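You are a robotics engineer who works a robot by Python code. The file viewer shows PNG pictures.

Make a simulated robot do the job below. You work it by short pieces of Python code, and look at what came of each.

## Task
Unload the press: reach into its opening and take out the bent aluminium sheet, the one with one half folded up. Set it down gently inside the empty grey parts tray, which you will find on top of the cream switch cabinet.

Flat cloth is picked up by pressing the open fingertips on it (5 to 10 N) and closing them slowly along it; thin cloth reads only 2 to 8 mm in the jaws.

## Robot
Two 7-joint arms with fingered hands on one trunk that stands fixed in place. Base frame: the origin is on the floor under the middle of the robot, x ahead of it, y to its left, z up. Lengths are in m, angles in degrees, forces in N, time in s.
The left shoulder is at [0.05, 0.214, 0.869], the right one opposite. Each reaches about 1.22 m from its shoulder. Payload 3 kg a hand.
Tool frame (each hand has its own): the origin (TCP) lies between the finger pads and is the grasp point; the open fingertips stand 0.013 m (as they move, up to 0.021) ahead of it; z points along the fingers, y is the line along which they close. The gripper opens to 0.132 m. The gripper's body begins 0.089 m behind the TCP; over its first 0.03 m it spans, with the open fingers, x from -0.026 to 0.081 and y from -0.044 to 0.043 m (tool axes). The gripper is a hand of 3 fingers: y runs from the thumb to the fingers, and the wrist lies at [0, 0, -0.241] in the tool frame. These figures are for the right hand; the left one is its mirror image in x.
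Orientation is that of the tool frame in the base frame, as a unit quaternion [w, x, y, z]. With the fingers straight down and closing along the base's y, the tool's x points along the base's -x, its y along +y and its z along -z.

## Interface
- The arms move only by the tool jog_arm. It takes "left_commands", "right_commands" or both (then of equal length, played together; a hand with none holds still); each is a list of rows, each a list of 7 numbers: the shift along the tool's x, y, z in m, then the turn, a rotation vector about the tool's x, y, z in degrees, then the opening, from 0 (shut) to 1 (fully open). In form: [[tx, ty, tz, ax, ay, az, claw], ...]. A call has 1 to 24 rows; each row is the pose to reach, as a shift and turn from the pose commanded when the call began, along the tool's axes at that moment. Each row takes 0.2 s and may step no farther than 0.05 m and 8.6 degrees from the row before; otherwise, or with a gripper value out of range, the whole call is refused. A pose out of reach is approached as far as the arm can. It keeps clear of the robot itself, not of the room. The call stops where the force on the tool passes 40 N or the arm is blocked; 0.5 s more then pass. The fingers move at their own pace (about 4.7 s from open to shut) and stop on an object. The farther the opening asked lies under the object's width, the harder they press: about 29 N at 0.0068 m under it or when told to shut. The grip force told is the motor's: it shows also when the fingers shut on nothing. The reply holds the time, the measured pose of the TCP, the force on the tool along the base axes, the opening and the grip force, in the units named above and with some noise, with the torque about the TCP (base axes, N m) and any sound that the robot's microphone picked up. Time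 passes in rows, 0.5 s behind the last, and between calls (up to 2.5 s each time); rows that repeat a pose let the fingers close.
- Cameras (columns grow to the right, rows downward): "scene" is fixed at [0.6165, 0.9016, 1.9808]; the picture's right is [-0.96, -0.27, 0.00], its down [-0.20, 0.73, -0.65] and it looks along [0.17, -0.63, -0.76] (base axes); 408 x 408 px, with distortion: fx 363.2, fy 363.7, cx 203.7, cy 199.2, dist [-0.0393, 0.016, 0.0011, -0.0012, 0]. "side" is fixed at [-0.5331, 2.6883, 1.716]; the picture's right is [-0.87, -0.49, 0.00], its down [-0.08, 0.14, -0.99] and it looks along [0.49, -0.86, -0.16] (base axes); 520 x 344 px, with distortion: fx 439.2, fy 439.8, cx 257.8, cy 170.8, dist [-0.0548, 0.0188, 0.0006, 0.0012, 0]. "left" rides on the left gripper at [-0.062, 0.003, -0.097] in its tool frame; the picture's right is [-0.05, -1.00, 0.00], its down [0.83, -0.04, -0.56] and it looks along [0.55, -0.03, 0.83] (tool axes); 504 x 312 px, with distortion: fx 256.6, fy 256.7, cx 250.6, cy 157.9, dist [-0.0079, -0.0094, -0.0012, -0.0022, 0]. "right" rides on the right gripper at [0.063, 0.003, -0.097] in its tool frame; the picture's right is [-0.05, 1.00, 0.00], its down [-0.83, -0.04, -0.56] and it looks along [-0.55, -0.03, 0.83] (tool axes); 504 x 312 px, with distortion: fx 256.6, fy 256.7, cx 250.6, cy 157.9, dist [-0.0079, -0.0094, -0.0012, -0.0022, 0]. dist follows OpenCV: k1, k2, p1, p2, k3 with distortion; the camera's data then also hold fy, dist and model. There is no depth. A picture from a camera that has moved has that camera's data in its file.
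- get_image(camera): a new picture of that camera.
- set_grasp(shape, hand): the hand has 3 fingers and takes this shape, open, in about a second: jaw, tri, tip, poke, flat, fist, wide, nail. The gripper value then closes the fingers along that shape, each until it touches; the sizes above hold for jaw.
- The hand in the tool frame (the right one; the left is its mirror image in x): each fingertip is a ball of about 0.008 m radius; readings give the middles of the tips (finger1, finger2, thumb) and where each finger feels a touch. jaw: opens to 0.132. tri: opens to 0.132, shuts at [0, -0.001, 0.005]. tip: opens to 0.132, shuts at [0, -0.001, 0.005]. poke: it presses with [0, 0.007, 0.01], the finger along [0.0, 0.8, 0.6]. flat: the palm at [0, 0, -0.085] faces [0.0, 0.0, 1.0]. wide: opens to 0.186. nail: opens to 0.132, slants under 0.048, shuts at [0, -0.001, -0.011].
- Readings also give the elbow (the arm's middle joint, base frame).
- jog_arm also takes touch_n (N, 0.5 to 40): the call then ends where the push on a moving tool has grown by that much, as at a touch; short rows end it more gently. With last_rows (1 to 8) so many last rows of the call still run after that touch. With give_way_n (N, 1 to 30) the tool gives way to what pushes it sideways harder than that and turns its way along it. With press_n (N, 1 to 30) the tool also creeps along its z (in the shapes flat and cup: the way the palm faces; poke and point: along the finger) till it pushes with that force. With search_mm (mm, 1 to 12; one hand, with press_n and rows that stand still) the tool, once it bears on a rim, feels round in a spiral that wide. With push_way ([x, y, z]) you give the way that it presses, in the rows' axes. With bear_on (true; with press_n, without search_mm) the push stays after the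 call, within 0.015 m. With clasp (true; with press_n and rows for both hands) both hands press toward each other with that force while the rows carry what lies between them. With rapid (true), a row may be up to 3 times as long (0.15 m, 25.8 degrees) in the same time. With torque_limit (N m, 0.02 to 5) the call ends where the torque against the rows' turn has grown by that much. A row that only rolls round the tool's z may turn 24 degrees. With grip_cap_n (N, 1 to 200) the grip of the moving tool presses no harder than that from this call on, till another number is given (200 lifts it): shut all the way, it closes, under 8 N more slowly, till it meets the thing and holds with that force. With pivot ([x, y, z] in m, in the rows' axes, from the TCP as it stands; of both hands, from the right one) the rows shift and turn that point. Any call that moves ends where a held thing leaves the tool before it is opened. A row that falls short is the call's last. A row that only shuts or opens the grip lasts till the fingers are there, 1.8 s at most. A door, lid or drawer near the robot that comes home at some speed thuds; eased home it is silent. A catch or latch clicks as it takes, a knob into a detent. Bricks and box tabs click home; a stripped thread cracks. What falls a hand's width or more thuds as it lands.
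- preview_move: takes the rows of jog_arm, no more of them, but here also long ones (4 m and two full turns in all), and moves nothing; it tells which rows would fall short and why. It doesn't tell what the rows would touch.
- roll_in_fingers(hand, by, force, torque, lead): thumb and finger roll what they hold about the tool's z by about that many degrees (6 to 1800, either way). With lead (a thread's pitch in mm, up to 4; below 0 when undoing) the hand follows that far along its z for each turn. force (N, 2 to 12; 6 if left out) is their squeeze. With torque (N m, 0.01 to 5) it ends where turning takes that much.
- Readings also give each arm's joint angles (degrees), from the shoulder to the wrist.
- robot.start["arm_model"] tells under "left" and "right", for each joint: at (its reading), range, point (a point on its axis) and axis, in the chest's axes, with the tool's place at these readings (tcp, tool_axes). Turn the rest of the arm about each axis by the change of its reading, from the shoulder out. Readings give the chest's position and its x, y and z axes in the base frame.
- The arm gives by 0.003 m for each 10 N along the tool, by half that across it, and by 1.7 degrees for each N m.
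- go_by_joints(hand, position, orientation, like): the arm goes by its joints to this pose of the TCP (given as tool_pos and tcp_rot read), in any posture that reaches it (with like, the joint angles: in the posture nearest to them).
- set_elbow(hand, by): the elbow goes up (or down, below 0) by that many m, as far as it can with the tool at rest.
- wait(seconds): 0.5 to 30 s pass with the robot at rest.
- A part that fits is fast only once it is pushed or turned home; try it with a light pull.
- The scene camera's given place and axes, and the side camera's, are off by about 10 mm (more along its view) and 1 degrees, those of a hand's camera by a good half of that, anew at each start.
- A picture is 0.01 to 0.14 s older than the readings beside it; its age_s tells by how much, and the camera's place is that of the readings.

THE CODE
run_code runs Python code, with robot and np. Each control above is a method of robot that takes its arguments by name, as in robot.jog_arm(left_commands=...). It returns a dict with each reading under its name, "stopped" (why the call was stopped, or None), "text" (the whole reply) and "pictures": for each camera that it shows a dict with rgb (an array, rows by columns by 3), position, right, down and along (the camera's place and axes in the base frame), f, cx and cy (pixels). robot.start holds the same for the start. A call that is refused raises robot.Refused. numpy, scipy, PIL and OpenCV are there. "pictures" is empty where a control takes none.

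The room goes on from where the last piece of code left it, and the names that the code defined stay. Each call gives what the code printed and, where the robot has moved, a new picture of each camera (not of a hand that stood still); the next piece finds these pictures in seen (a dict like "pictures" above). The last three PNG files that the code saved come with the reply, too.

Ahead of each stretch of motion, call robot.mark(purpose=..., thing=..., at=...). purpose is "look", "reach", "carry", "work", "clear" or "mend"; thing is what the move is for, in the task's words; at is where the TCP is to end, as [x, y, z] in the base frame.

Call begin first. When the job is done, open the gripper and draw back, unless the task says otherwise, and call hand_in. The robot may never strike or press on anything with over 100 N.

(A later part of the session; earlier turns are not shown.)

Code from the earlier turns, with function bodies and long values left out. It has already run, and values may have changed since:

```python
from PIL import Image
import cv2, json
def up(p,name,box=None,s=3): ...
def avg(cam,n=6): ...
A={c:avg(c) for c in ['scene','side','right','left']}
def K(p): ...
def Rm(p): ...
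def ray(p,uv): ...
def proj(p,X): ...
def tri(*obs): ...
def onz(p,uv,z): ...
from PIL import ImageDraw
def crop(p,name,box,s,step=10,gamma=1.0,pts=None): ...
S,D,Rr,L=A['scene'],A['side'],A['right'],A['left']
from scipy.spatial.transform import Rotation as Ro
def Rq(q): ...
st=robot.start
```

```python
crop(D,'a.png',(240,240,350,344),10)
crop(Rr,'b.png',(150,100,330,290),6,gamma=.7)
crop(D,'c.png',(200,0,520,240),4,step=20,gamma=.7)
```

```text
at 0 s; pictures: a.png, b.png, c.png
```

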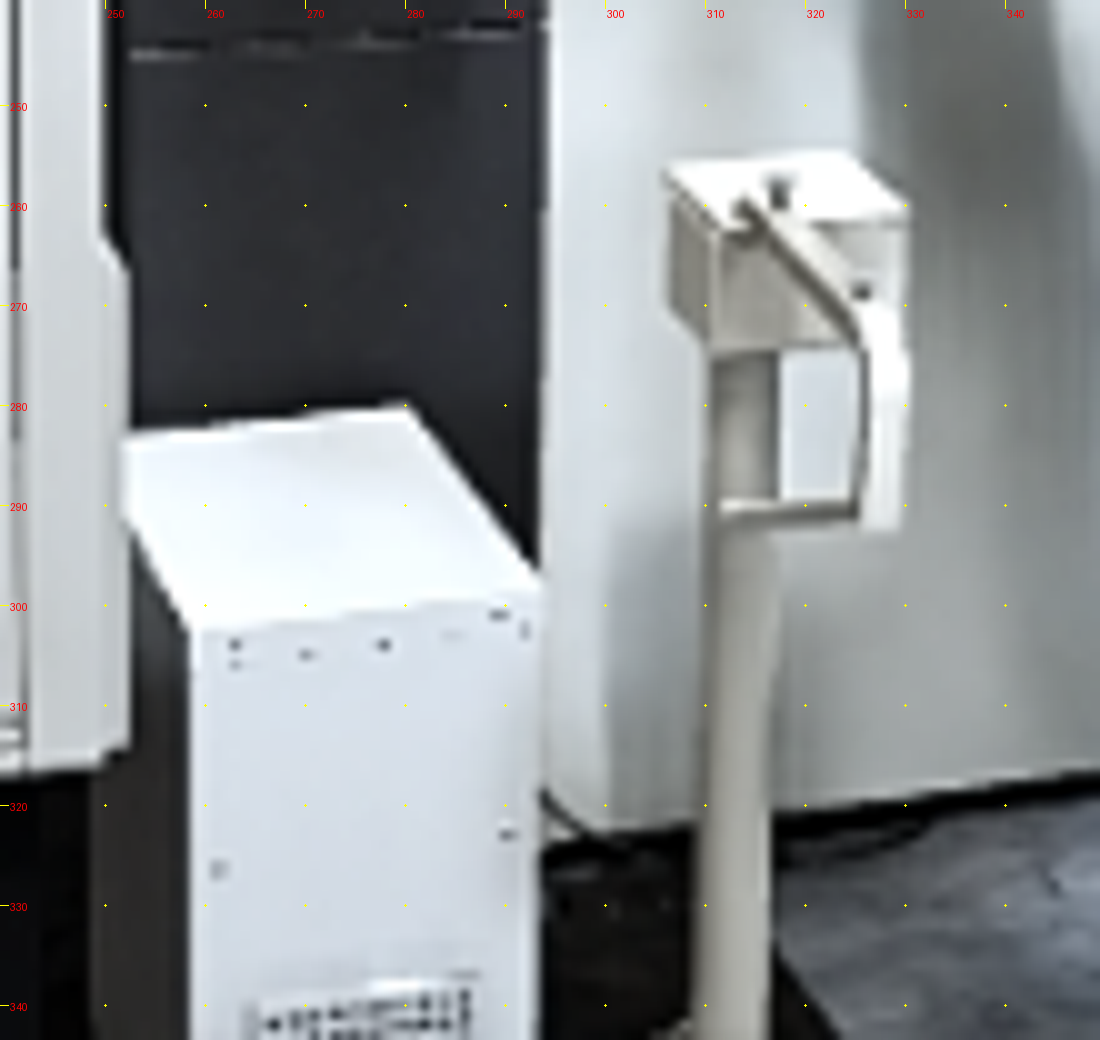

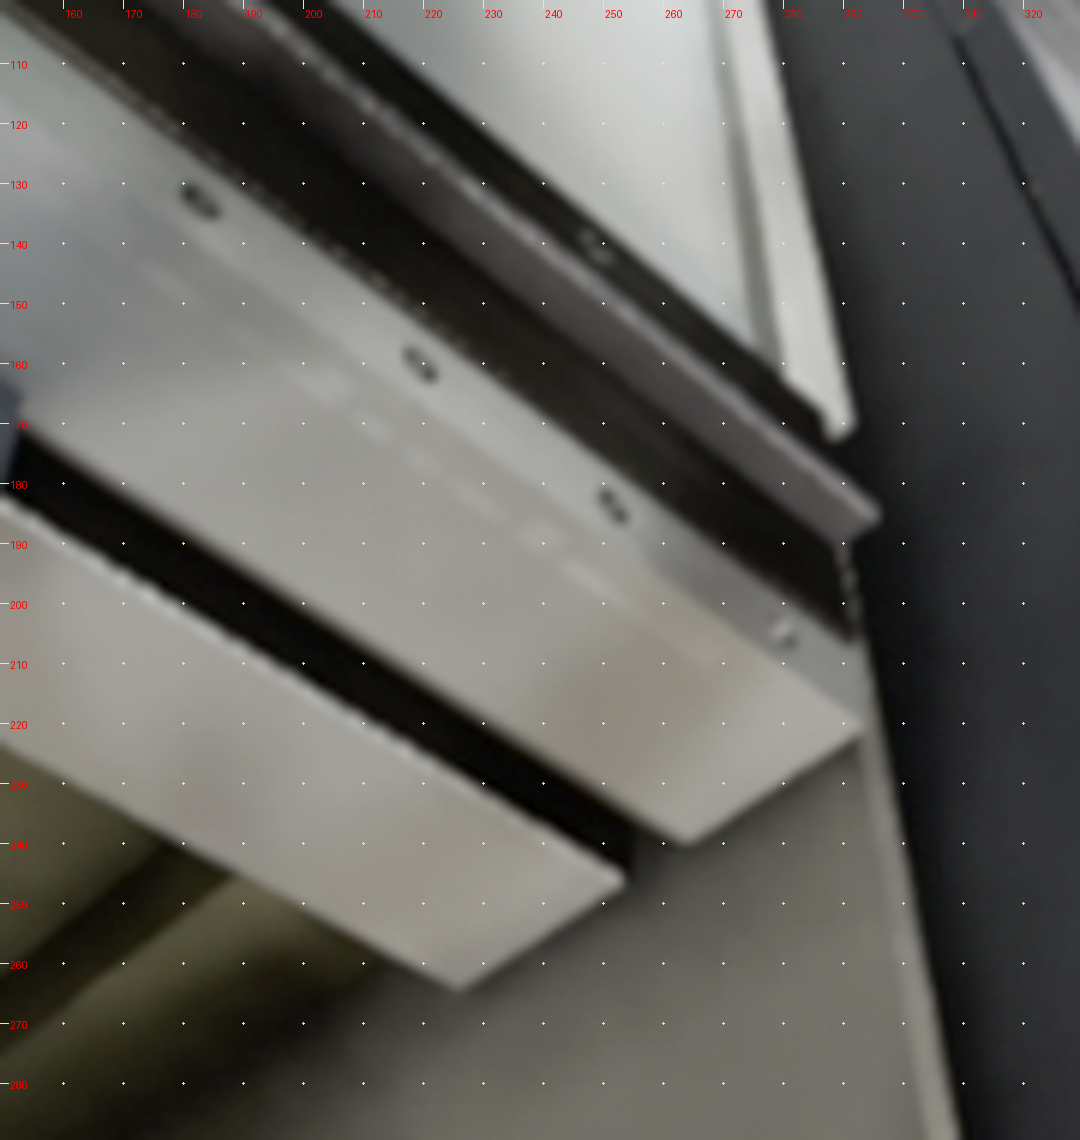

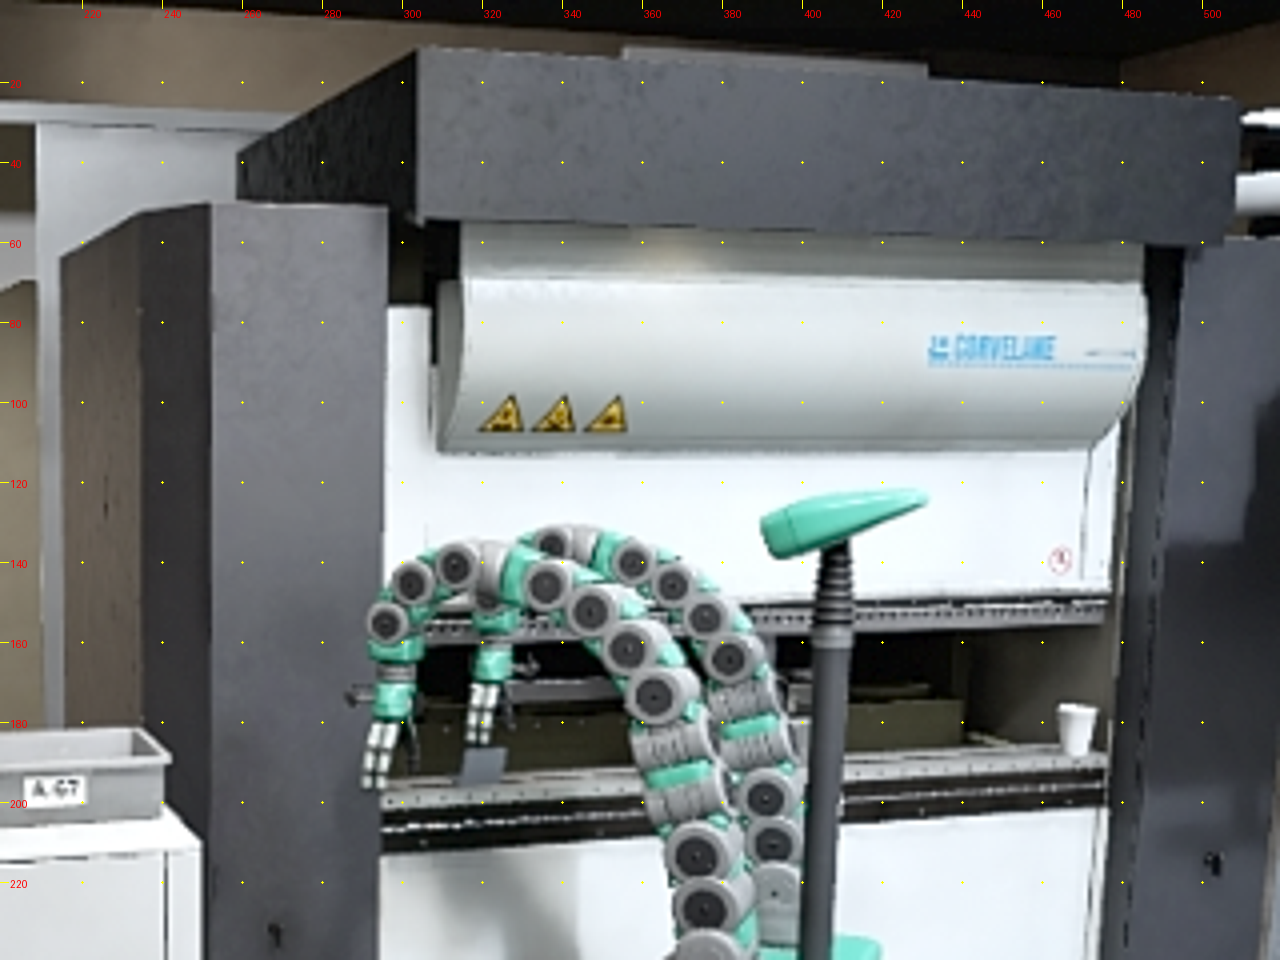

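```python
from scipy.optimize import least_squares
tips={h:np.array(st[h+'_tool_pos'])+np.array(st[h+'_fingertips'])@Rq(st[h+'_tcp_rot']).T for h in ['left','right']}
def adj(p,x):
    q=dict(p); R0=Rm(p); R1=Ro.from_rotvec(x[3:]).as_matrix()@R0
    q['position']=p['position']+R0.T@x[:3]; q['right'],q['down'],q['along']=R1; return q
views={'S':('scene',S),'D':('side',D),'R':('right',Rr),'L':('left',L)}
known=[(tips['left'][0],{'S':(281.5,239.8),'D':(291.2,195)}),(tips['left'][1],{'S':(290,241.3),'D':(294.7,195.3)}),
(tips['right'][0],{'D':(320.6,183.9)}),(tips['right'][1],{'D':(317.3,183.5)}),(tips['right'][2],{'D':(326.8,180.5)})]
ties={'cabFL':{'S':(32,396.5),'D':(173,215.3)},'cabFR':{'S':(204.7,311.5),'D':(249.7,210.3)},
'trayFL':{'S':(56,319.5),'D':(185.8,207.3)},'trayFR':{'S':(170.5,268.5),'D':(239.8,203.7)},
'lab1':{'S':(93.5,288.7),'D':(205.4,193.8)},'lab2':{'S':(127.5,274.3),'D':(221,193.2)},'lab3':{'S':(130.3,282),'D':(221,200.4)},'lab4':{'S':(97,296.7),'D':(205.6,201.4)},
'wbBR':{'S':(225,265.5),'D':(280.5,280),'R':(325.3,84.7)},'wbFR':{'S':(258.8,319),'D':(294,298.3),'R':(416,4.3),'L':(248.2,13.5)},'wbFL':{'S':(210.5,344.7),'D':(258.7,302.4),'R':(452.7,67.7)},
'pBL':{'S':(272.5,255),'D':(306,256),'L':(343.7,27.5),'R':(377.7,18.7)},'pBR':{'S':(297,242.8),'D':(324,254.7),'L':(372.8,78)},'pFR':{'S':(313.5,262.5),'D':(330.5,260),'L':(327.7,109)},
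'bolt':{'S':(309.4,364.8),'L':(251.4,79.7)},'b1':{'S':(265.3,331),'L':(280.5,22.7)},'b2':{'S':(276.7,326.2),'L':(289,37.9)},
'topL':{'S':(279.7,123.7),'R':(142.5,200),'D':(315.5,186.7)},'topR':{'S':(297,118),'R':(44,142),'D':(326.3,186.3)},'foldL':{'S':(275.5,133.3),'R':(153,166),'D':(314,196)},'backL':{'S':(264.5,123.5),'R':(117.5,205)},
}
cams=['scene','side','right','left']
def bundle(views,ties,known,verbose=True):
    names=list(ties)
    X0=np.array([tri(*[(views[v][1],uv) for v,uv in ties[n].items()])[0] for n in names])
    def res(x):
        c=dict(zip(cams,x[:24].reshape(4,6)));X=x[24:].reshape(-1,3);r=[]
        V={k:adj(p,c[cn]) for k,(cn,p) in views.items()}
        for cn in cams:
            s=1 if cn in('scene','side') else .55
            r+=list(c[cn][:3]/(np.array([.007,.007,.012])*s))+list(c[cn][3:]/(.011*s))
        for Xk,o in known:
            for v,uv in o.items(): r+=list((proj(V[v],Xk)[0]-uv)/.6)
        for n,Xk in zip(names,X):
            for v,uv in ties[n].items(): r+=list((proj(V[v],Xk)[0]-uv)/.6)
        r.append((X[names.index('bolt')][2]-.005)/.006)
        return np.array(r)
    s=least_squares(res,np.r_[np.zeros(24),X0.ravel()],loss='soft_l1',f_scale=2)
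    c=dict(zip(cams,s.x[:24].reshape(4,6)));X=dict(zip(names,s.x[24:].reshape(-1,3).round(4)))
    if verbose:
        print('rms',np.sqrt(np.mean(s.fun**2)),abs(s.fun).max())
        for k in c: print(k,(c[k][:3]*1000).round(1),np.degrees(c[k][3:]).round(2))
    return c,X
C,X=bundle(views,ties,known)
for k in X: print(k,X[k])
```

```text
rms 0.40811914508981084 1.402829296945642
scene [ -3.8  -8.8 -10.6] [-0.14  0.33  0.13]
side [-0.3  0.1 11.2] [-0.01 -0.33  0.18]
right [-2.2  4.7  5.7] [0.26 0.37 0.02]
left [-2.4 -5.4  0.6] [-0.09  0.09  0.31]
cabFL [1.0517 0.8233 1.0843]
cabFR [0.7282 0.5213 1.0883]
trayFL [1.0929 0.6476 1.0871]
trayFR [0.8545 0.4277 1.0937]
lab1 [1.0025 0.5731 1.1663]
lab2 [0.9362 0.5122 1.1665]
lab3 [0.937  0.5102 1.1214]
lab4 [1.0046 0.5724 1.1194]
wbBR [0.7733 0.0048 0.4584]
wbFR [0.5654 0.2264 0.4594]
wbFL [0.7396 0.3898 0.4586]
pBL [0.5692 0.033  0.6838]
pBR [ 0.4741 -0.0573  0.6827]
pFR [0.3975 0.0279 0.6872]
bolt [0.2508 0.2003 0.0054]
b1 [0.5056 0.09   0.019 ]
b2 [0.4483 0.0452 0.0166]
topL [ 0.65   -0.3143  1.0924]
topR [ 0.5874 -0.3671  1.0958]
foldL [ 0.6613 -0.3298  1.0258]
backL [ 0.7169 -0.3889  1.0264]
at 0 s; pictures: none, as the robot has not moved
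```

```python
S2,D2,R2,L2=[adj(p,C[c]) for c,p in [('scene',S),('side',D),('right',Rr),('left',L)]]
zb=1.025
a=onz(R2,(20,152.5),zb);b=onz(R2,(226,264.5),zb);print(a,b,np.degrees(np.arctan2(*(b-a)[[1,0]])))
a=onz(R2,(20,103),zb);b=onz(R2,(254,246),zb);print(a,b,np.degrees(np.arctan2(*(b-a)[[1,0]])))
th=np.radians(43)
e=np.array([np.cos(th),np.sin(th),0]);n=np.array([-np.sin(th),np.cos(th),0]);ez=np.array([0,0,1.])
F=np.array([e,n,ez])
def pf(x): return (F@np.array(x)).round(4)
for k in ['topL','topR','foldL','backL','cabFL','cabFR','trayFL','trayFR','wbBR']: print(k,pf(X[k]))
for nm,uv in dict(backend=(226,264.5),slotb=(254,246),slotf=(264,240.5),frontend=(293.5,221)).items(): print(nm,pf(onz(R2,uv,zb)))
def onv(p,uv,v):
    o,d=ray(p,uv); return o+d*(v-o@n)/(d@n)
for v in [-.66,-.68,-.70]:
    print('ram lower edge',v,pf(onv(S2,(263,86.5),v)),pf(onv(S2,(305,74.5),v)),pf(onv(D2,(310,160.7),v)),pf(onv(D2,(340,160),v)),pf(onv(D2,(470,155.5),v)))
    print('white edge',v,pf(onv(S2,(264.5,71.5),v)),pf(onv(D2,(310,152.5),v)),pf(onv(D2,(470,147.5),v)))
print('hood',pf(onv(D2,(310,112),-.65)))
print('key',pf(tri((S2,(208,224)),(D2,(268,232)))[0]))
print('col seam L',pf(tri((S2,(183,246.5)),(D2,(252.5,245)))[0]),'R',pf(tri((S2,(246,219.5)),(D2,(294,242.5)))[0]))
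for nm,a,b in [('FL',(35.5,311),(184,192)),('FR',(175.5,250),(242.7,188.5)),('BR',(139.5,184.5),(234.5,181.3)),('BL',(17.5,229),(180.2,183.5))]:
    x,r=tri((S2,a),(D2,b));print(nm,x,pf(x),r)
print([ (onz(S2,uv,1.093),pf(onz(S2,uv,1.093))) for uv in [(37,249),(139.5,209.5)]])
print('R tcp',pf(st['right_tool_pos']),'L tcp',pf(st['left_tool_pos']),'shoulders',pf([.05,-.214,.869]),pf([.05,.214,.869]))
```

```text
[ 0.637  -0.4693  1.025 ] [ 0.8477 -0.2694  1.025 ] 43.493298162671856
[ 0.5824 -0.4378  1.025 ] [ 0.806  -0.2253  1.025 ] 43.541972332930776
topL [ 0.261  -0.6732  1.0924]
topR [ 0.1792 -0.6691  1.0958]
foldL [ 0.2587 -0.6922  1.0258]
backL [ 0.2591 -0.7733  1.0264]
cabFL [ 1.3307 -0.1151  1.0843]
cabFR [ 0.8881 -0.1154  1.0883]
trayFL [ 1.241  -0.2717  1.0871]
trayFR [ 0.9166 -0.27    1.0937]
wbBR [ 0.5688 -0.5239  0.4584]
backend [ 0.4362 -0.7752  1.025 ]
slotb [ 0.4358 -0.7145  1.025 ]
slotf [ 0.4374 -0.6964  1.025 ]
frontend [ 0.437  -0.6425  1.025 ]
ram lower edge -0.66 [ 0.3799 -0.66    1.3024] [ 0.1975 -0.66    1.3005] [ 0.3152 -0.66    1.2927] [ 0.0794 -0.66    1.2914] [-1.0613 -0.66    1.2978]
white edge -0.66 [ 0.3819 -0.66    1.3598] [ 0.3166 -0.66    1.3526] [-1.0554 -0.66    1.3628]
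ram lower edge -0.68 [ 0.3646 -0.68    1.287 ] [ 0.1781 -0.68    1.2851] [ 0.3076 -0.68    1.2899] [ 0.0702 -0.68    1.2886] [-1.0781 -0.68    1.295 ]
white edge -0.68 [ 0.3666 -0.68    1.3457] [ 0.309  -0.68    1.3502] [-1.0722 -0.68    1.3605]
ram lower edge -0.7 [ 0.3492 -0.7     1.2715] [ 0.1587 -0.7     1.2696] [ 0.3    -0.7     1.2871] [ 0.0611 -0.7     1.2858] [-1.0949 -0.7     1.2922]
white edge -0.7 [ 0.3513 -0.7     1.3315] [ 0.3015 -0.7     1.3477] [-1.089  -0.7     1.3581]
hood [ 0.327  -0.65    1.6437]
key [ 0.6553 -0.5451  0.8152]
col seam L [ 0.7681 -0.5476  0.7276] R [ 0.461  -0.5516  0.7221]
FL [1.0954 0.6691 1.186 ] [ 1.2574 -0.2577  1.186 ] [0.0028, 0.0028]
FR [0.8348 0.4231 1.1903] [ 0.8991 -0.2599  1.1903] [0.0003, 0.0003]
BR [1.0167 0.2284 1.1877] [ 0.8993 -0.5263  1.1877] [0.0005, 0.0005]
BL [1.2779 0.4764 1.1881] [ 1.2595 -0.5231  1.1881] [0.0007, 0.0007]
[(array([1.2565, 0.4739, 1.093 ]), array([ 1.2421, -0.5103,  1.093 ])), (array([1.0215, 0.2516, 1.093 ]), array([ 0.9187, -0.5127,  1.093 ]))]
R tcp [ 0.2624 -0.5368  1.1591] L tcp [ 0.5559 -0.2243  1.1586] shoulders [-0.1094 -0.1906  0.869 ] [0.1825 0.1224 0.869 ]
at 0 s; pictures: none, as the robot has not moved
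```

```python
cur={h:(np.array(st[h+'_tool_pos']),Rq(st[h+'_tcp_rot'])) for h in ['left','right']}
def W(u,v,z): return F.T@np.array([u,v,z])
def row(h,p,R,g):
    p0,R0=cur[h]
    return list(R0.T@(p-p0))+list(np.degrees(Ro.from_matrix(R0.T@R).as_rotvec()))+[g]
def frame(z,y):
    z=np.array(z,float);z/=np.linalg.norm(z);y=np.array(y,float);y-=z*(y@z);y/=np.linalg.norm(y)
    return np.array([np.cross(y,z),y,z]).T
def ori(az,down,roll=0):
    a=np.radians(az);d=np.radians(down)
    z=[np.cos(a)*np.cos(d),np.sin(a)*np.cos(d),-np.sin(d)];y=[-np.sin(a),np.cos(a),0]
    return frame(z,y)@Ro.from_euler('z',roll,degrees=True).as_matrix()
def pv(h,poses):
    r=robot.preview_move(**{h+'_commands':[row(h,p,R,1) for p,R in poses]}); return r
r=pv('left',[(W(1.03,-.39,1.15),ori(15,45))]);print(r)
for u in [1.0,1.08]:
  for dn in [30,45,60,75]:
    print(u,dn,pv('left',[(W(u,-.38,1.15),ori(13,dn))])['text'])
for dn in [20,30,45]:
    print('right',dn,pv('right',[(W(1.0,-.38,1.15),ori(33,dn))])['text'])
```

```text
{'stopped': None, 'text': "left hand would fall short: row 1 (row 1: the arm can't take that pose from this posture; short by 0.108 m and 10.0 degrees; no clear posture reaches the last pose from here; it does with the tool turned by [4.0, -14.0, 0.0] degrees about the base axes)\nleft fingertips at the last pose, as now bent (base frame): [[1.011, 0.49, 1.155], [0.995, 0.486, 1.138], [1.041, 0.344, 1.147]]", 'left hand would fall short': "row 1 (row 1: the arm can't take that pose from this posture; short by 0.108 m and 10.0 degrees; no clear posture reaches the last pose from here; it does with the tool turned by [4.0, -14.0, 0.0] degrees about the base axes)", 'left fingertips at the last pose, as now bent (base frame)': [[1.011, 0.49, 1.155], [0.995, 0.486, 1.138],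 [1.041, 0.344, 1.147]], 'pictures': {}}
1.0 30 every row is in reach
left fingertips at the last pose, as now bent (base frame): [[0.983, 0.477, 1.158], [0.972, 0.474, 1.137], [1.01, 0.33, 1.148]]
1.0 45 left hand would fall short: row 1 (row 1: the arm can't take that pose from this posture; short by 0.047 m and 4.0 degrees; no clear posture reaches the last pose from here; it does with the tool turned by [10.0, -9.0, 7.0] degrees about the base axes)
left fingertips at the last pose, as now bent (base frame): [[0.985, 0.478, 1.155], [0.969, 0.474, 1.138], [1.01, 0.33, 1.147]]
1.0 60 left hand would fall short: row 1 (row 1: joint 6 at its end (1 is at the shoulder); short by 0.185 m and 13.0 degrees; no clear posture reaches the last pose from here; it does with the tool turned by [7.0, -29.0, 0.0] degrees about the base axes)
left fingertips at the last pose, as now bent (base frame): [[0.986, 0.478, 1.152], [0.966, 0.473, 1.14], [1.009, 0.33, 1.147]]
1.0 75 left hand would fall short: row 1 (row 1: joint 6 at its end (1 is at the shoulder); short by 0.283 m and 12.0 degrees; no clear posture reaches the last pose from here)
left fingertips at the last pose, as now bent (base frame): [[0.986, 0.478, 1.149], [0.963, 0.473, 1.142], [1.008, 0.33, 1.146]]
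1.08 30 left hand would fall short: row 1 (row 1: the arm can't take that pose from this posture; short by 0.04 m and 4.0 degrees; no clear posture reaches the last pose from here; it does with the tool turned by [8.0, -9.0, 9.0] degrees about the base axes)
left fingertips at the last pose, as now bent (base frame): [[1.042, 0.532, 1.158], [1.03, 0.529, 1.137], [1.069, 0.385, 1.148]]
1.08 45 left hand would fall short: row 1 (row 1: the arm can't take that pose from this posture; short by 0.182 m and 16.0 degrees; no clear posture reaches the last pose from here; it does with the tool turned by [7.0, -29.0, 0.0] degrees about the base axes)
left fingertips at the last pose, as now bent (base frame): [[1.044, 0.532, 1.155], [1.027, 0.528, 1.138], [1.068, 0.385, 1.147]]
1.08 60 left hand would fall short: row 1 (row 1: joint 6 at its end (1 is at the shoulder); short by 0.286 m and 17.0 degrees; no clear posture reaches the last pose from here)
left fingertips at the last pose, as now bent (base frame): [[1.044, 0.532, 1.152], [1.024, 0.528, 1.14], [1.067, 0.385, 1.147]]
1.08 75 left hand would fall short: row 1 (row 1: joint 6 at its end (1 is at the shoulder); short by 0.363 m and 13.0 degrees; no clear posture reaches the last pose from here)
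left fingertips at the last pose, as now bent (base frame): [[1.044, 0.532, 1.149], [1.022, 0.527, 1.142], [1.066, 0.384, 1.146]]
right 20 right hand would fall short: row 1 (row 1: the arm can't take that pose from this posture; short by 0.147 m and 14.0 degrees; no clear posture reaches the last pose from here)
right fingertips at the last pose, as now bent (base frame): [[0.95, 0.467, 1.135], [0.957, 0.472, 1.157], [1.034, 0.344, 1.146]]
right 30 right hand would fall short: row 1 (row 1: the arm can't take that pose from this posture; short by 0.223 m and 20.0 degrees; no clear posture reaches the last pose from here)
right fingertips at the last pose, as now bent (base frame): [[0.949, 0.466, 1.135], [0.959, 0.472, 1.156], [1.034, 0.344, 1.146]]
right 45 right hand would fall short: row 1 (row 1: the arm can't take that pose from this posture; short by 0.333 m and 24.0 degrees; no clear posture reaches the last pose from here)
right fingertips at the last pose, as now bent (base frame): [[0.946, 0.464, 1.136], [0.96, 0.473, 1.153], [1.034, 0.343, 1.145]]
at 0 s; pictures: scene, side
```

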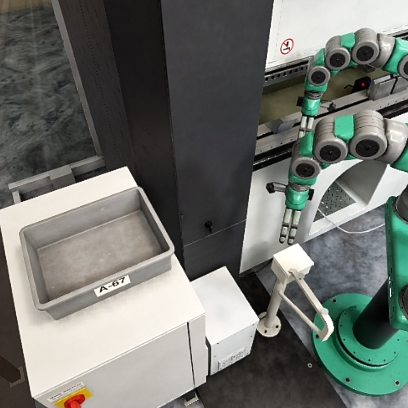

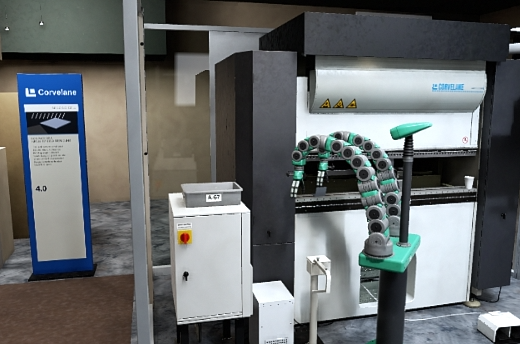

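```python
AM=st['arm_model'];CH=np.array([0,0,0.9537])
def rot(ax,a):
    c,s=np.cos(a),np.sin(a)
    return np.array({'x':[[1,0,0],[0,c,-s],[0,s,c]],'y':[[c,0,s],[0,1,0],[-s,0,c]],'z':[[c,-s,0],[s,c,0],[0,0,1]]}[ax])
LL=np.array([0,.0757,.0757,.0757,.0757,.0757,.065,.0757,.06,.1814])
def fk(h,q,LL_=None):
    l=LL if LL_ is None else LL_
    q=np.radians(q);s=1 if h=='left' else -1
    p=CH+np.array([.05,s*.2138,l[0]]);R=rot('z',s*q[0]);pts=[];Rs=[]
    seq=[(0,'y',q[1]),(l[1],'y',q[1]),(l[1],'y',q[1]),(l[2],'x',-s*q[2]),(l[2],'x',-s*q[2]),(l[3],'y',q[3]),(l[4],'y',q[3]),(l[4],'y',q[3]),(l[4],'y',q[3]),(l[5],'z',-s*q[4]),(l[6],'y',q[5]),(l[7],'y',q[5]),(l[7],'y',q[5]),(l[8],'z',-s*q[6]),(l[9],'z',np.pi/2 if h=='left' else np.pi/2)]
    for i,(d,ax,a) in enumerate(seq):
        p=p+R[:,2]*d;R=R@rot(ax,a);pts.append(p);Rs.append(R)
    return np.array(pts),Rs
def r_(l):
    r=[]
    for h in ['left','right']:
        pts,Rs=fk(h,AM[h]['at'],l)
        r+=list((pts[[2,4,8,9,12,13]]-CH-np.array(AM[h]['point'][1:])).ravel())+list(pts[14]-CH-AM[h]['tcp'])
    return np.array(r)
s=least_squares(r_,LL);LL=s.x;print(LL.round(4),abs(s.fun).max())
for h in ['left','right']: print(fk(h,AM[h]['at'])[1][-1].round(3))
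pl,Rl=fk('left',AM['left']['at']);pr,Rr_=fk('right',AM['right']['at'])
def ring(h,z,a,b,N=24):
    p,R=cur[h];t=np.linspace(0,2*np.pi,N,endpoint=False)
    return p+np.c_[a*np.cos(t),b*np.sin(t),np.full(N,z)]@R.T
pts=np.vstack([pl,pr]+[ring(h,*a) for h in cur for a in [(-.089,.026,.044),(-.138,.028,.035),(-.181,.03,.03)]])
crop(S2,'a.png',(255,20,408,250),5,step=20,pts=pts)
crop(D2,'b.png',(280,120,420,270),8,step=20,pts=pts)
crop(S2,'c.png',(255,150,335,250),12,step=20,pts=pts)
```

```text
[-0.0002  0.0759  0.0758  0.0757  0.0758  0.0758  0.0655  0.0758  0.06
  0.1813] 7.60292579090327e-05
[[-1.  0. -0.]
 [ 0.  1.  0.]
 [ 0.  0. -1.]]
[[-1.  0. -0.]
 [ 0.  1.  0.]
 [ 0.  0. -1.]]
at 0 s; pictures: a.png, b.png, c.png
```

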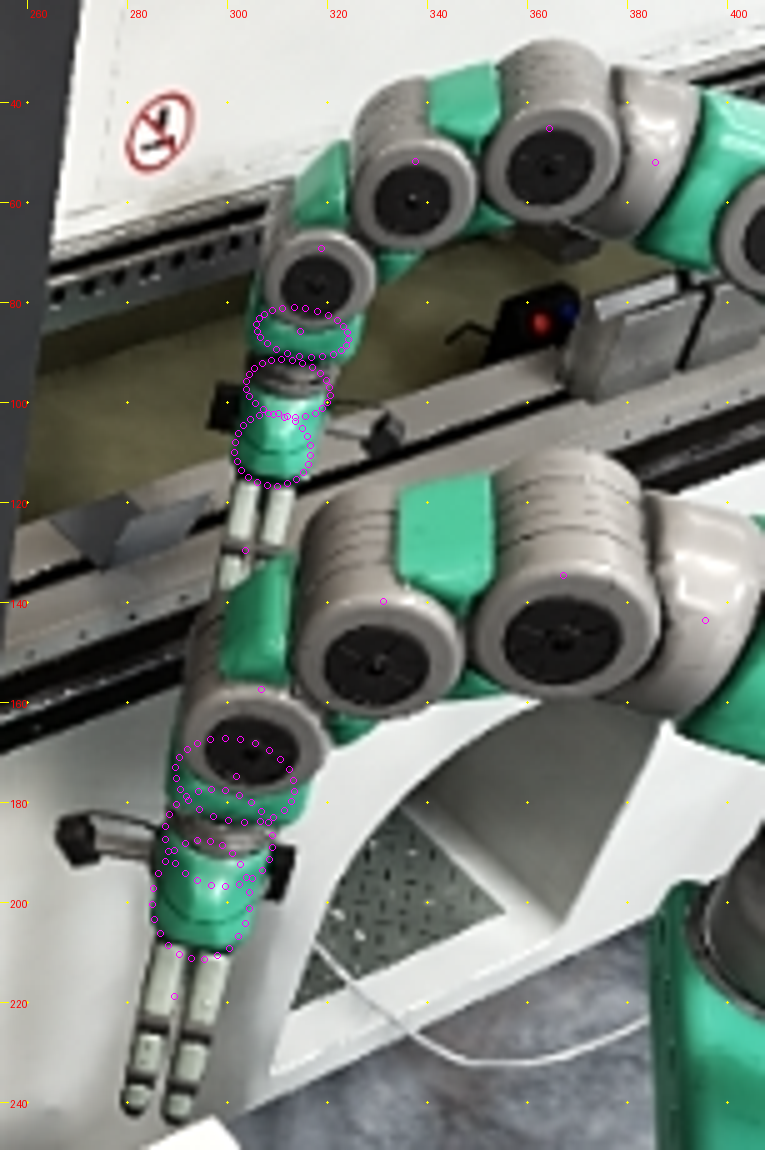

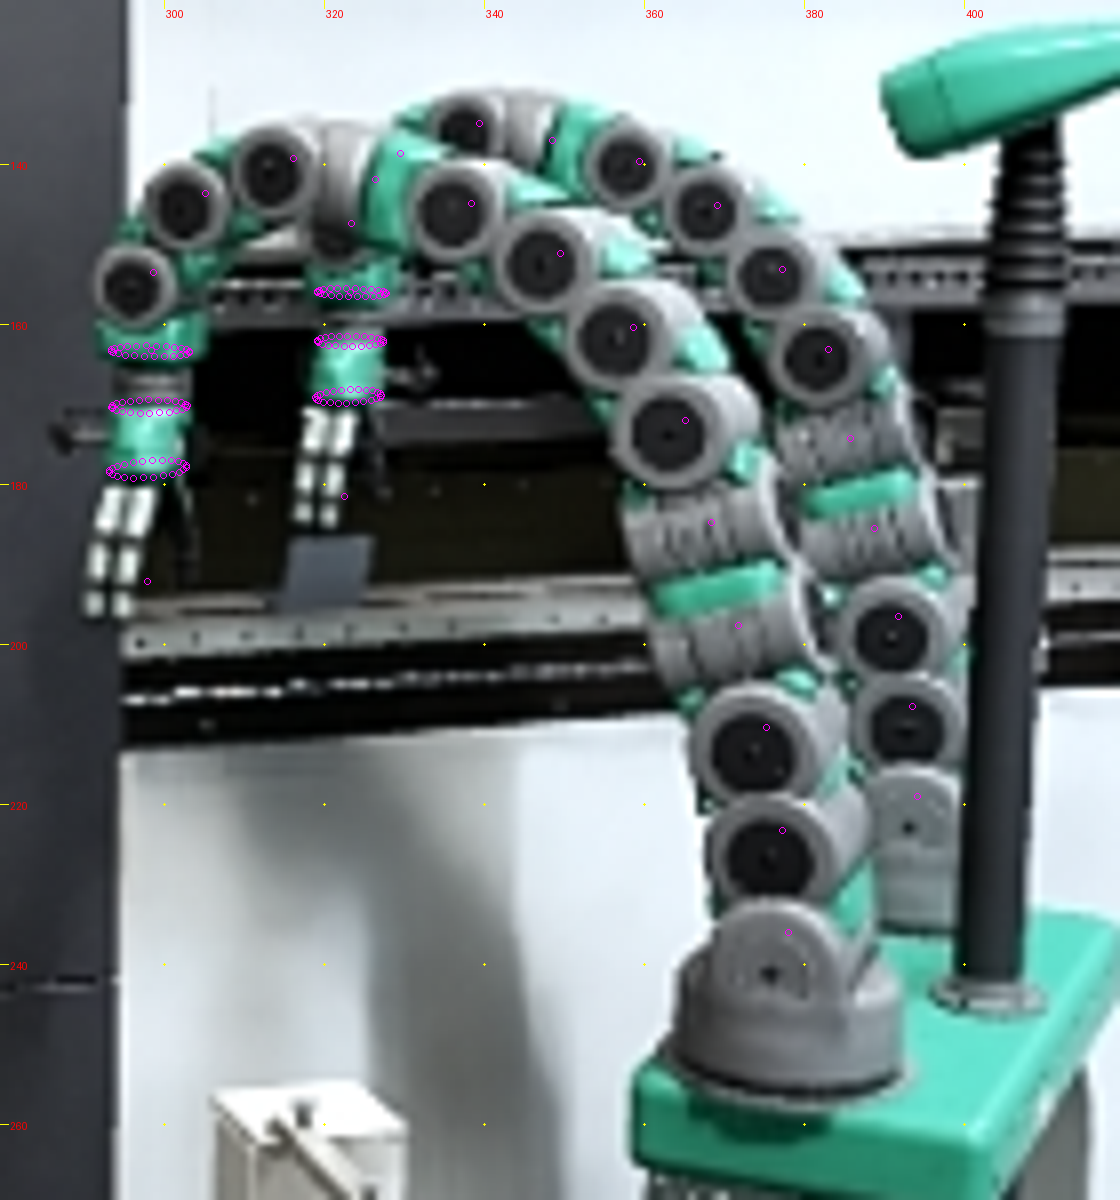

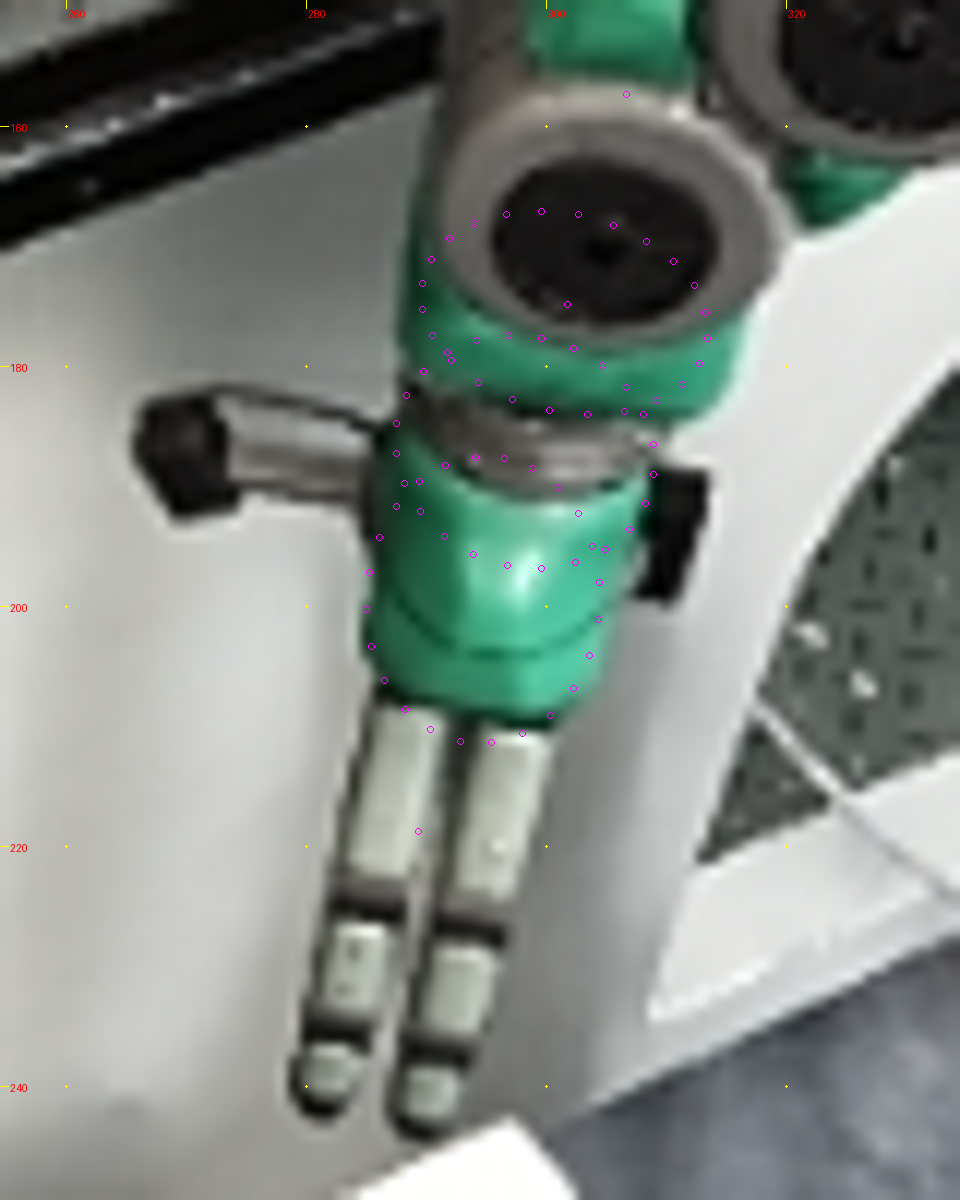

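```python
print('die',pf(onv(S2,(370,98),-.70)),pf(onv(S2,(373.5,80),-.70)),'punch',pf(onv(S2,(368,72),-.70)),pf(onv(S2,(357,65),-.70)))
from scipy.optimize import minimize
def ringp(z,a,b,N=20):
    t=np.linspace(0,2*np.pi,N,endpoint=False);return np.c_[a*np.cos(t),b*np.sin(t),np.full(N,z),np.zeros(N)]
def hand_pts(h,gap):
    P_=[ringp(z,.027,.045) for z in(-.085,-.095,-.105,-.115)]+[ringp(-.127,.028,.039),ringp(-.138,.028,.033)]+[ringp(z,.029,.029) for z in(-.15,-.16,-.17)]+[ringp(z,.039,.039) for z in(-.175,-.185,-.2,-.215)]
    P_.append(np.array([[.04,y,z,0] for y in(-.012,.012) for z in(-.112,-.125,-.135,-.145)]))
    P_.append(np.array([[-.066,0,-.1,.017],[-.045,0,-.115,.012]]))
    for x,s in[(.012,1),(-.012,1),(0,-1)]:
        for t in np.linspace(0,1,8): P_.append(np.array([[x,s*(.032*(1-t)+(gap/2+.008)*t+.008*np.sin(np.pi*t)),-.089+.097*t,.0095]]))
    P_=np.vstack(P_)
    if h=='right':P_[:,0]*=-1
    return P_
cyl=np.array([[np.cos(t),y,np.sin(t)] for t in np.linspace(0,2*np.pi,12,endpoint=False) for y in(-1,0,1)])
def body(h,q,gap,HP=None):
    pts,Rs=fk(h,q);HP=hand_pts(h,gap) if HP is None else HP
    out=[np.c_[pts[-1]+HP[:,:3]@Rs[-1].T,HP[:,3]]]
    for i,r,w in[(12,.036,.04),(11,.037,.042),(10,.04,.044)]:
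        out.append(np.c_[pts[i]+(cyl*[r,w,r])@Rs[i].T,np.zeros(len(cyl))])
    out.append(np.c_[pts[:10],np.full(10,.064)])
    return np.vstack(out)
BOX={'bed':(-1.15,.44,-.775,-.6425,0,1.025),'rail':(-1.15,.44,-.775,-.615,0,.99),'ram':(-1.15,.44,-.76,-.672,1.287,1.7),'hood':(-1.15,.35,-.76,-.48,1.66,2.2),
'col':(.44,.78,-1.2,-.547,0,2.05),'col2':(.78,.88,-1.2,-.58,0,2.05),'die':(-.6,-.05,-.735,-.675,1.0,1.11),'punch':(-.6,-.02,-.735,-.675,1.19,1.3),
'cab':(.888,1.331,-.68,-.115,0,1.092),'tn':(.899,.914,-.525,-.259,1.09,1.189),'tf':(.899,1.26,-.274,-.259,1.09,1.189),'tb':(.899,1.26,-.525,-.51,1.09,1.189),'tl':(1.245,1.26,-.525,-.259,1.09,1.189)}
def clear(B,keys=None):
    Q=B[:,:3]@F.T;o={}
    for k in keys or BOX:
        b=np.array(BOX[k]);d=np.maximum(b[::2]-Q,Q-b[1::2])
        o[k]=float((np.linalg.norm(np.maximum(d,0),axis=1)+np.minimum(d.max(1),0)-B[:,3]).min())
    return o
RG=np.array(AM['left']['range'])
def ik(h,p,R,q0,w=1e-4,m=1.0):
    def r(q):
        pts,Rs=fk(h,q);return np.r_[pts[-1]-p,.3*Ro.from_matrix(R.T@Rs[-1]).as_rotvec(),w*np.radians(q-q0)*[1,3,2,4,1,3,1]]
    s=least_squares(r,np.clip(q0,RG[:,0]+m+.01,RG[:,1]-m-.01),bounds=(RG[:,0]+m,RG[:,1]-m));return s.x,np.linalg.norm(s.fun[:6])
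lean=np.radians(15);fd=np.array([0,-np.sin(lean),-np.cos(lean)]);fn=np.array([0,np.cos(lean),-np.sin(lean)])
top=np.array([.22,-.672,1.095])
sheet=np.array([[u,v,z] for u in(.18,.26) for v,z in[(-.672,1.095),(-.691,1.025),(-.772,1.025)]])
def grasp(kind,t):
    t=np.radians(t)
    if kind=='b':
        z=np.cos(t)*np.array([1,0,0])+np.sin(t)*fd;R=frame(z,fn);p=top+[-.02,0,0]+fd*.018-z*.005
    else:
        z=np.array([0,-np.cos(t),-np.sin(t)]);R=frame(z,[1,0,0]);a=np.pi/2-lean-t
        p=top+fd*(.007+.024/np.sin(a))-R[:,0]*.012-z*.010
    return p,R
def place(kind,t,u,v,yaw):
    p,R=grasp(kind,t);Z=rot('z',np.radians(yaw))
    p2=np.array([u,v,p[2]-1.025+1.092]);return p2,Z@R,(sheet-p)@Z.T+p2
for kind,y0,gap in[('b',-15,.003),('c',61,.08)]:
  HP=hand_pts('left',gap)
  for t in[30,35,40,45,50]:
    def unpack(x): return x[:7]*50,x[7],x[8]
    def eq(x):
        q,yaw,c=unpack(x);pts,Rs=fk('left',q);pp=F@pts[-1];p2,R2_,sh=place(kind,t,pp[0],pp[1],yaw*50)
        return np.r_[pp[2]-p2[2],Ro.from_matrix(R2_.T@F@Rs[-1]).as_rotvec()]
    def ine(x):
        q,yaw,c=unpack(x);pts,Rs=fk('left',q);pp=F@pts[-1];p2,R2_,sh=place(kind,t,pp[0],pp[1],yaw*50)
        return np.r_[np.array(list(clear(body('left',q,gap,HP),['tn','tf','col']).values()))-c]
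    s=minimize(lambda x:-x[8]*10,np.r_[np.array([14,19,0,2,0,22,88])/50,y0/50,0],constraints=[{'type':'eq','fun':eq},{'type':'ineq','fun':ine}],bounds=[tuple(b/50) for b in RG]+[(None,None)]*2,method='SLSQP',options={'maxiter':80})
    q=s.x[:7]*50;print(kind,t,q.round(1),'yaw',round(s.x[7]*50,1),'clear',round(s.x[8],4),pf(fk('left',q)[0][-1]),abs(eq(s.x)).max().round(4))
```

```text
die [-0.2802 -0.7     1.0353] [-0.256  -0.7     1.1354] punch [-0.1993 -0.7     1.1887] [-0.115  -0.7     1.2415]
b 30 [-13.3  35.7  36.  -17.  110.5  39.   71.3] yaw -100.4 clear 0.1593 [ 0.6585 -0.3635  1.147 ] 0.0
b 35 [ 70.9  -8.8  -0.   37.  -61.4   1.4 172. ] yaw 42.8 clear 0.6481 [0.5771 0.3556 1.1474] 0.0
b 40 [-62.2  23.2  36.   -8.3 -85.3  39.  172. ] yaw 90.6 clear 0.2238 [ 0.6905 -0.0101  1.1477] 0.0
b 45 [ 10.4  24.8   2.8  -5.4   6.4  27.  101.7] yaw -22.8 clear 0.0051 [ 0.9957 -0.3574  1.148 ] 0.0
b 50 [ 74.3 -20.5 -12.1  37.   51.5  27.4  39.8] yaw -3.1 clear 0.5794 [0.3898 0.0555 1.1483] 0.0
c 30 [13.4 25.7 -0.5 -3.5  0.3 19.  89.9] yaw 59.3 clear 0.0026 [ 1.0542 -0.3896  1.1378] 0.0
c 35 [14.4 25.5  0.1 -4.2  3.7 21.8 86. ] yaw 57.6 clear 0.005 [ 1.045  -0.3651  1.1347] 0.0
c 40 [14.6 25.   0.2 -4.4  3.4 24.1 86.2] yaw 57.6 clear -0.0014 [ 1.0281 -0.3519  1.1304] 0.0
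c 45 [141.    4.3 -30.9  13.  105.   33.1  -0.6] yaw 58.0 clear 0.6531 [0.7562 0.4292 1.1244] 0.0
c 50 [ 55.7 -13.3   3.1  37.  -42.2  15.9 153.6] yaw 141.1 clear 0.6531 [0.4349 0.3093 1.1158] 0.0
at 0 s; pictures: none, as the robot has not moved
```

```python
BOX['die']=(-.7,-.23,-.735,-.67,1.0,1.14);BOX['punch']=(-.7,-.10,-.735,-.675,1.18,1.3)
def best_place(kind,t,y0,gap,q0=[13,25,0,-4,0,22,88],yawfix=None):
    HP=hand_pts('left',gap);cache={}
    def ev(x):
        k=x.tobytes()
        if k not in cache:
            q,yaw,c=x[:7]*50,x[7],x[8];pts,Rs=fk('left',q);pp=F@pts[-1];p2,R2_,sh=place(kind,t,pp[0],pp[1],yaw*50)
            cache[k]=(np.r_[pp[2]-p2[2],.3*Ro.from_matrix(R2_.T@F@Rs[-1]).as_rotvec()],
              np.r_[np.array(list(clear(body('left',q,gap,HP),['tn','tf','col']).values()))-c,sh[:,0]-.935,-.292-sh[:,1]])
        return cache[k]
    bd=[((a-d)/50,(a+d)/50) for a,d in zip(q0,[25,10,25,12,50,16,60])]+[((y0-40)/50,(y0+40)/50),(-.1,.1)]
    s=minimize(lambda x:-x[8],np.r_[np.array(q0)/50,y0/50,0],constraints=[{'type':'eq','fun':lambda x:ev(x)[0]},{'type':'ineq','fun':lambda x:ev(x)[1]}],bounds=bd,method='SLSQP',options={'maxiter':80,'ftol':1e-7})
    q=s.x[:7]*50;print(kind,t,q.round(1),'yaw',round(s.x[7]*50,1),'clear',round(s.x[8],4),pf(fk('left',q)[0][-1]),abs(ev(s.x)[0]).max().round(4))
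for kind,y0,gap in[('b',-15,.003),('c',61,.08)]:
  for t in[25,30,35,40,45,50]: best_place(kind,t,y0,gap)
for t in [30,35,40,45]:
    p,R=grasp('b',t)
    for q0 in ([-65,15,0,12,-70,35,20],[-65,15,0,12,70,35,160],[-65,15,0,12,-70,35,160],[-85,15,20,12,-70,30,160]):
        q,er=ik('left',F.T@p,F.T@R,np.array(q0,float))
        if er<1e-3: print(t,q.round(0),{k:round(v,3) for k,v in clear(body('left',q,.04)).items() if v<.1})
```

```text
b 25 [ 10.6  27.    3.3  -4.8   5.2  17.5 100.3] yaw -24.0 clear -0.0045 [ 1.0869 -0.3675  1.1467] 0.0
b 30 [ 10.4  26.3   3.6  -4.8   5.5  19.8 100.2] yaw -23.2 clear -0.0045 [ 1.0708 -0.3589  1.147 ] 0.0
b 35 [ 13.6  25.3   0.   -4.1   0.8  21.5 107.3] yaw -19.9 clear 0.0075 [ 1.0454 -0.367   1.1474] 0.0
b 40 [ 11.4  24.8   2.5  -4.5   5.8  24.1 101.4] yaw -22.5 clear 0.0005 [ 1.0251 -0.3552  1.1477] 0.0
b 45 [  9.9  23.3   3.1  -2.9   6.2  25.2 100.7] yaw -23.0 clear 0.0051 [ 0.9946 -0.3577  1.148 ] 0.0
b 50 [ 10.   24.7   2.1  -6.3   1.4  29.7 109.4] yaw -15.3 clear 0.0027 [ 0.9766 -0.3441  1.1483] 0.0
c 25 [17.7 25.4  0.4 -2.   6.1 15.7 83.6] yaw 60.4 clear -0.0159 [ 1.1052 -0.3297  1.1401] 0.0
c 30 [13.4 26.4  1.  -4.8  0.9 19.9 88.7] yaw 61.3 clear -0.0019 [ 1.0729 -0.3559  1.1378] 0.0
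c 35 [13.2 25.4  0.9 -4.1  0.6 21.7 88.8] yaw 60.9 clear -0.0013 [ 1.0526 -0.3521  1.1347] 0.0
c 40 [14.6 25.   0.2 -4.4  3.4 24.1 86.2] yaw 57.6 clear -0.0014 [ 1.0281 -0.3519  1.1304] 0.0
c 45 [14.7 24.7  0.3 -4.6  5.  26.5 84. ] yaw 55.1 clear -0.004 [ 1.005  -0.3466  1.1244] 0.0
c 50 [13.8 24.5 -0.1 -4.7  1.6 28.5 88.1] yaw 58.2 clear -0.0057 [ 0.9843 -0.3402  1.1158] 0.0
at 0 s; pictures: none, as the robot has not moved
```

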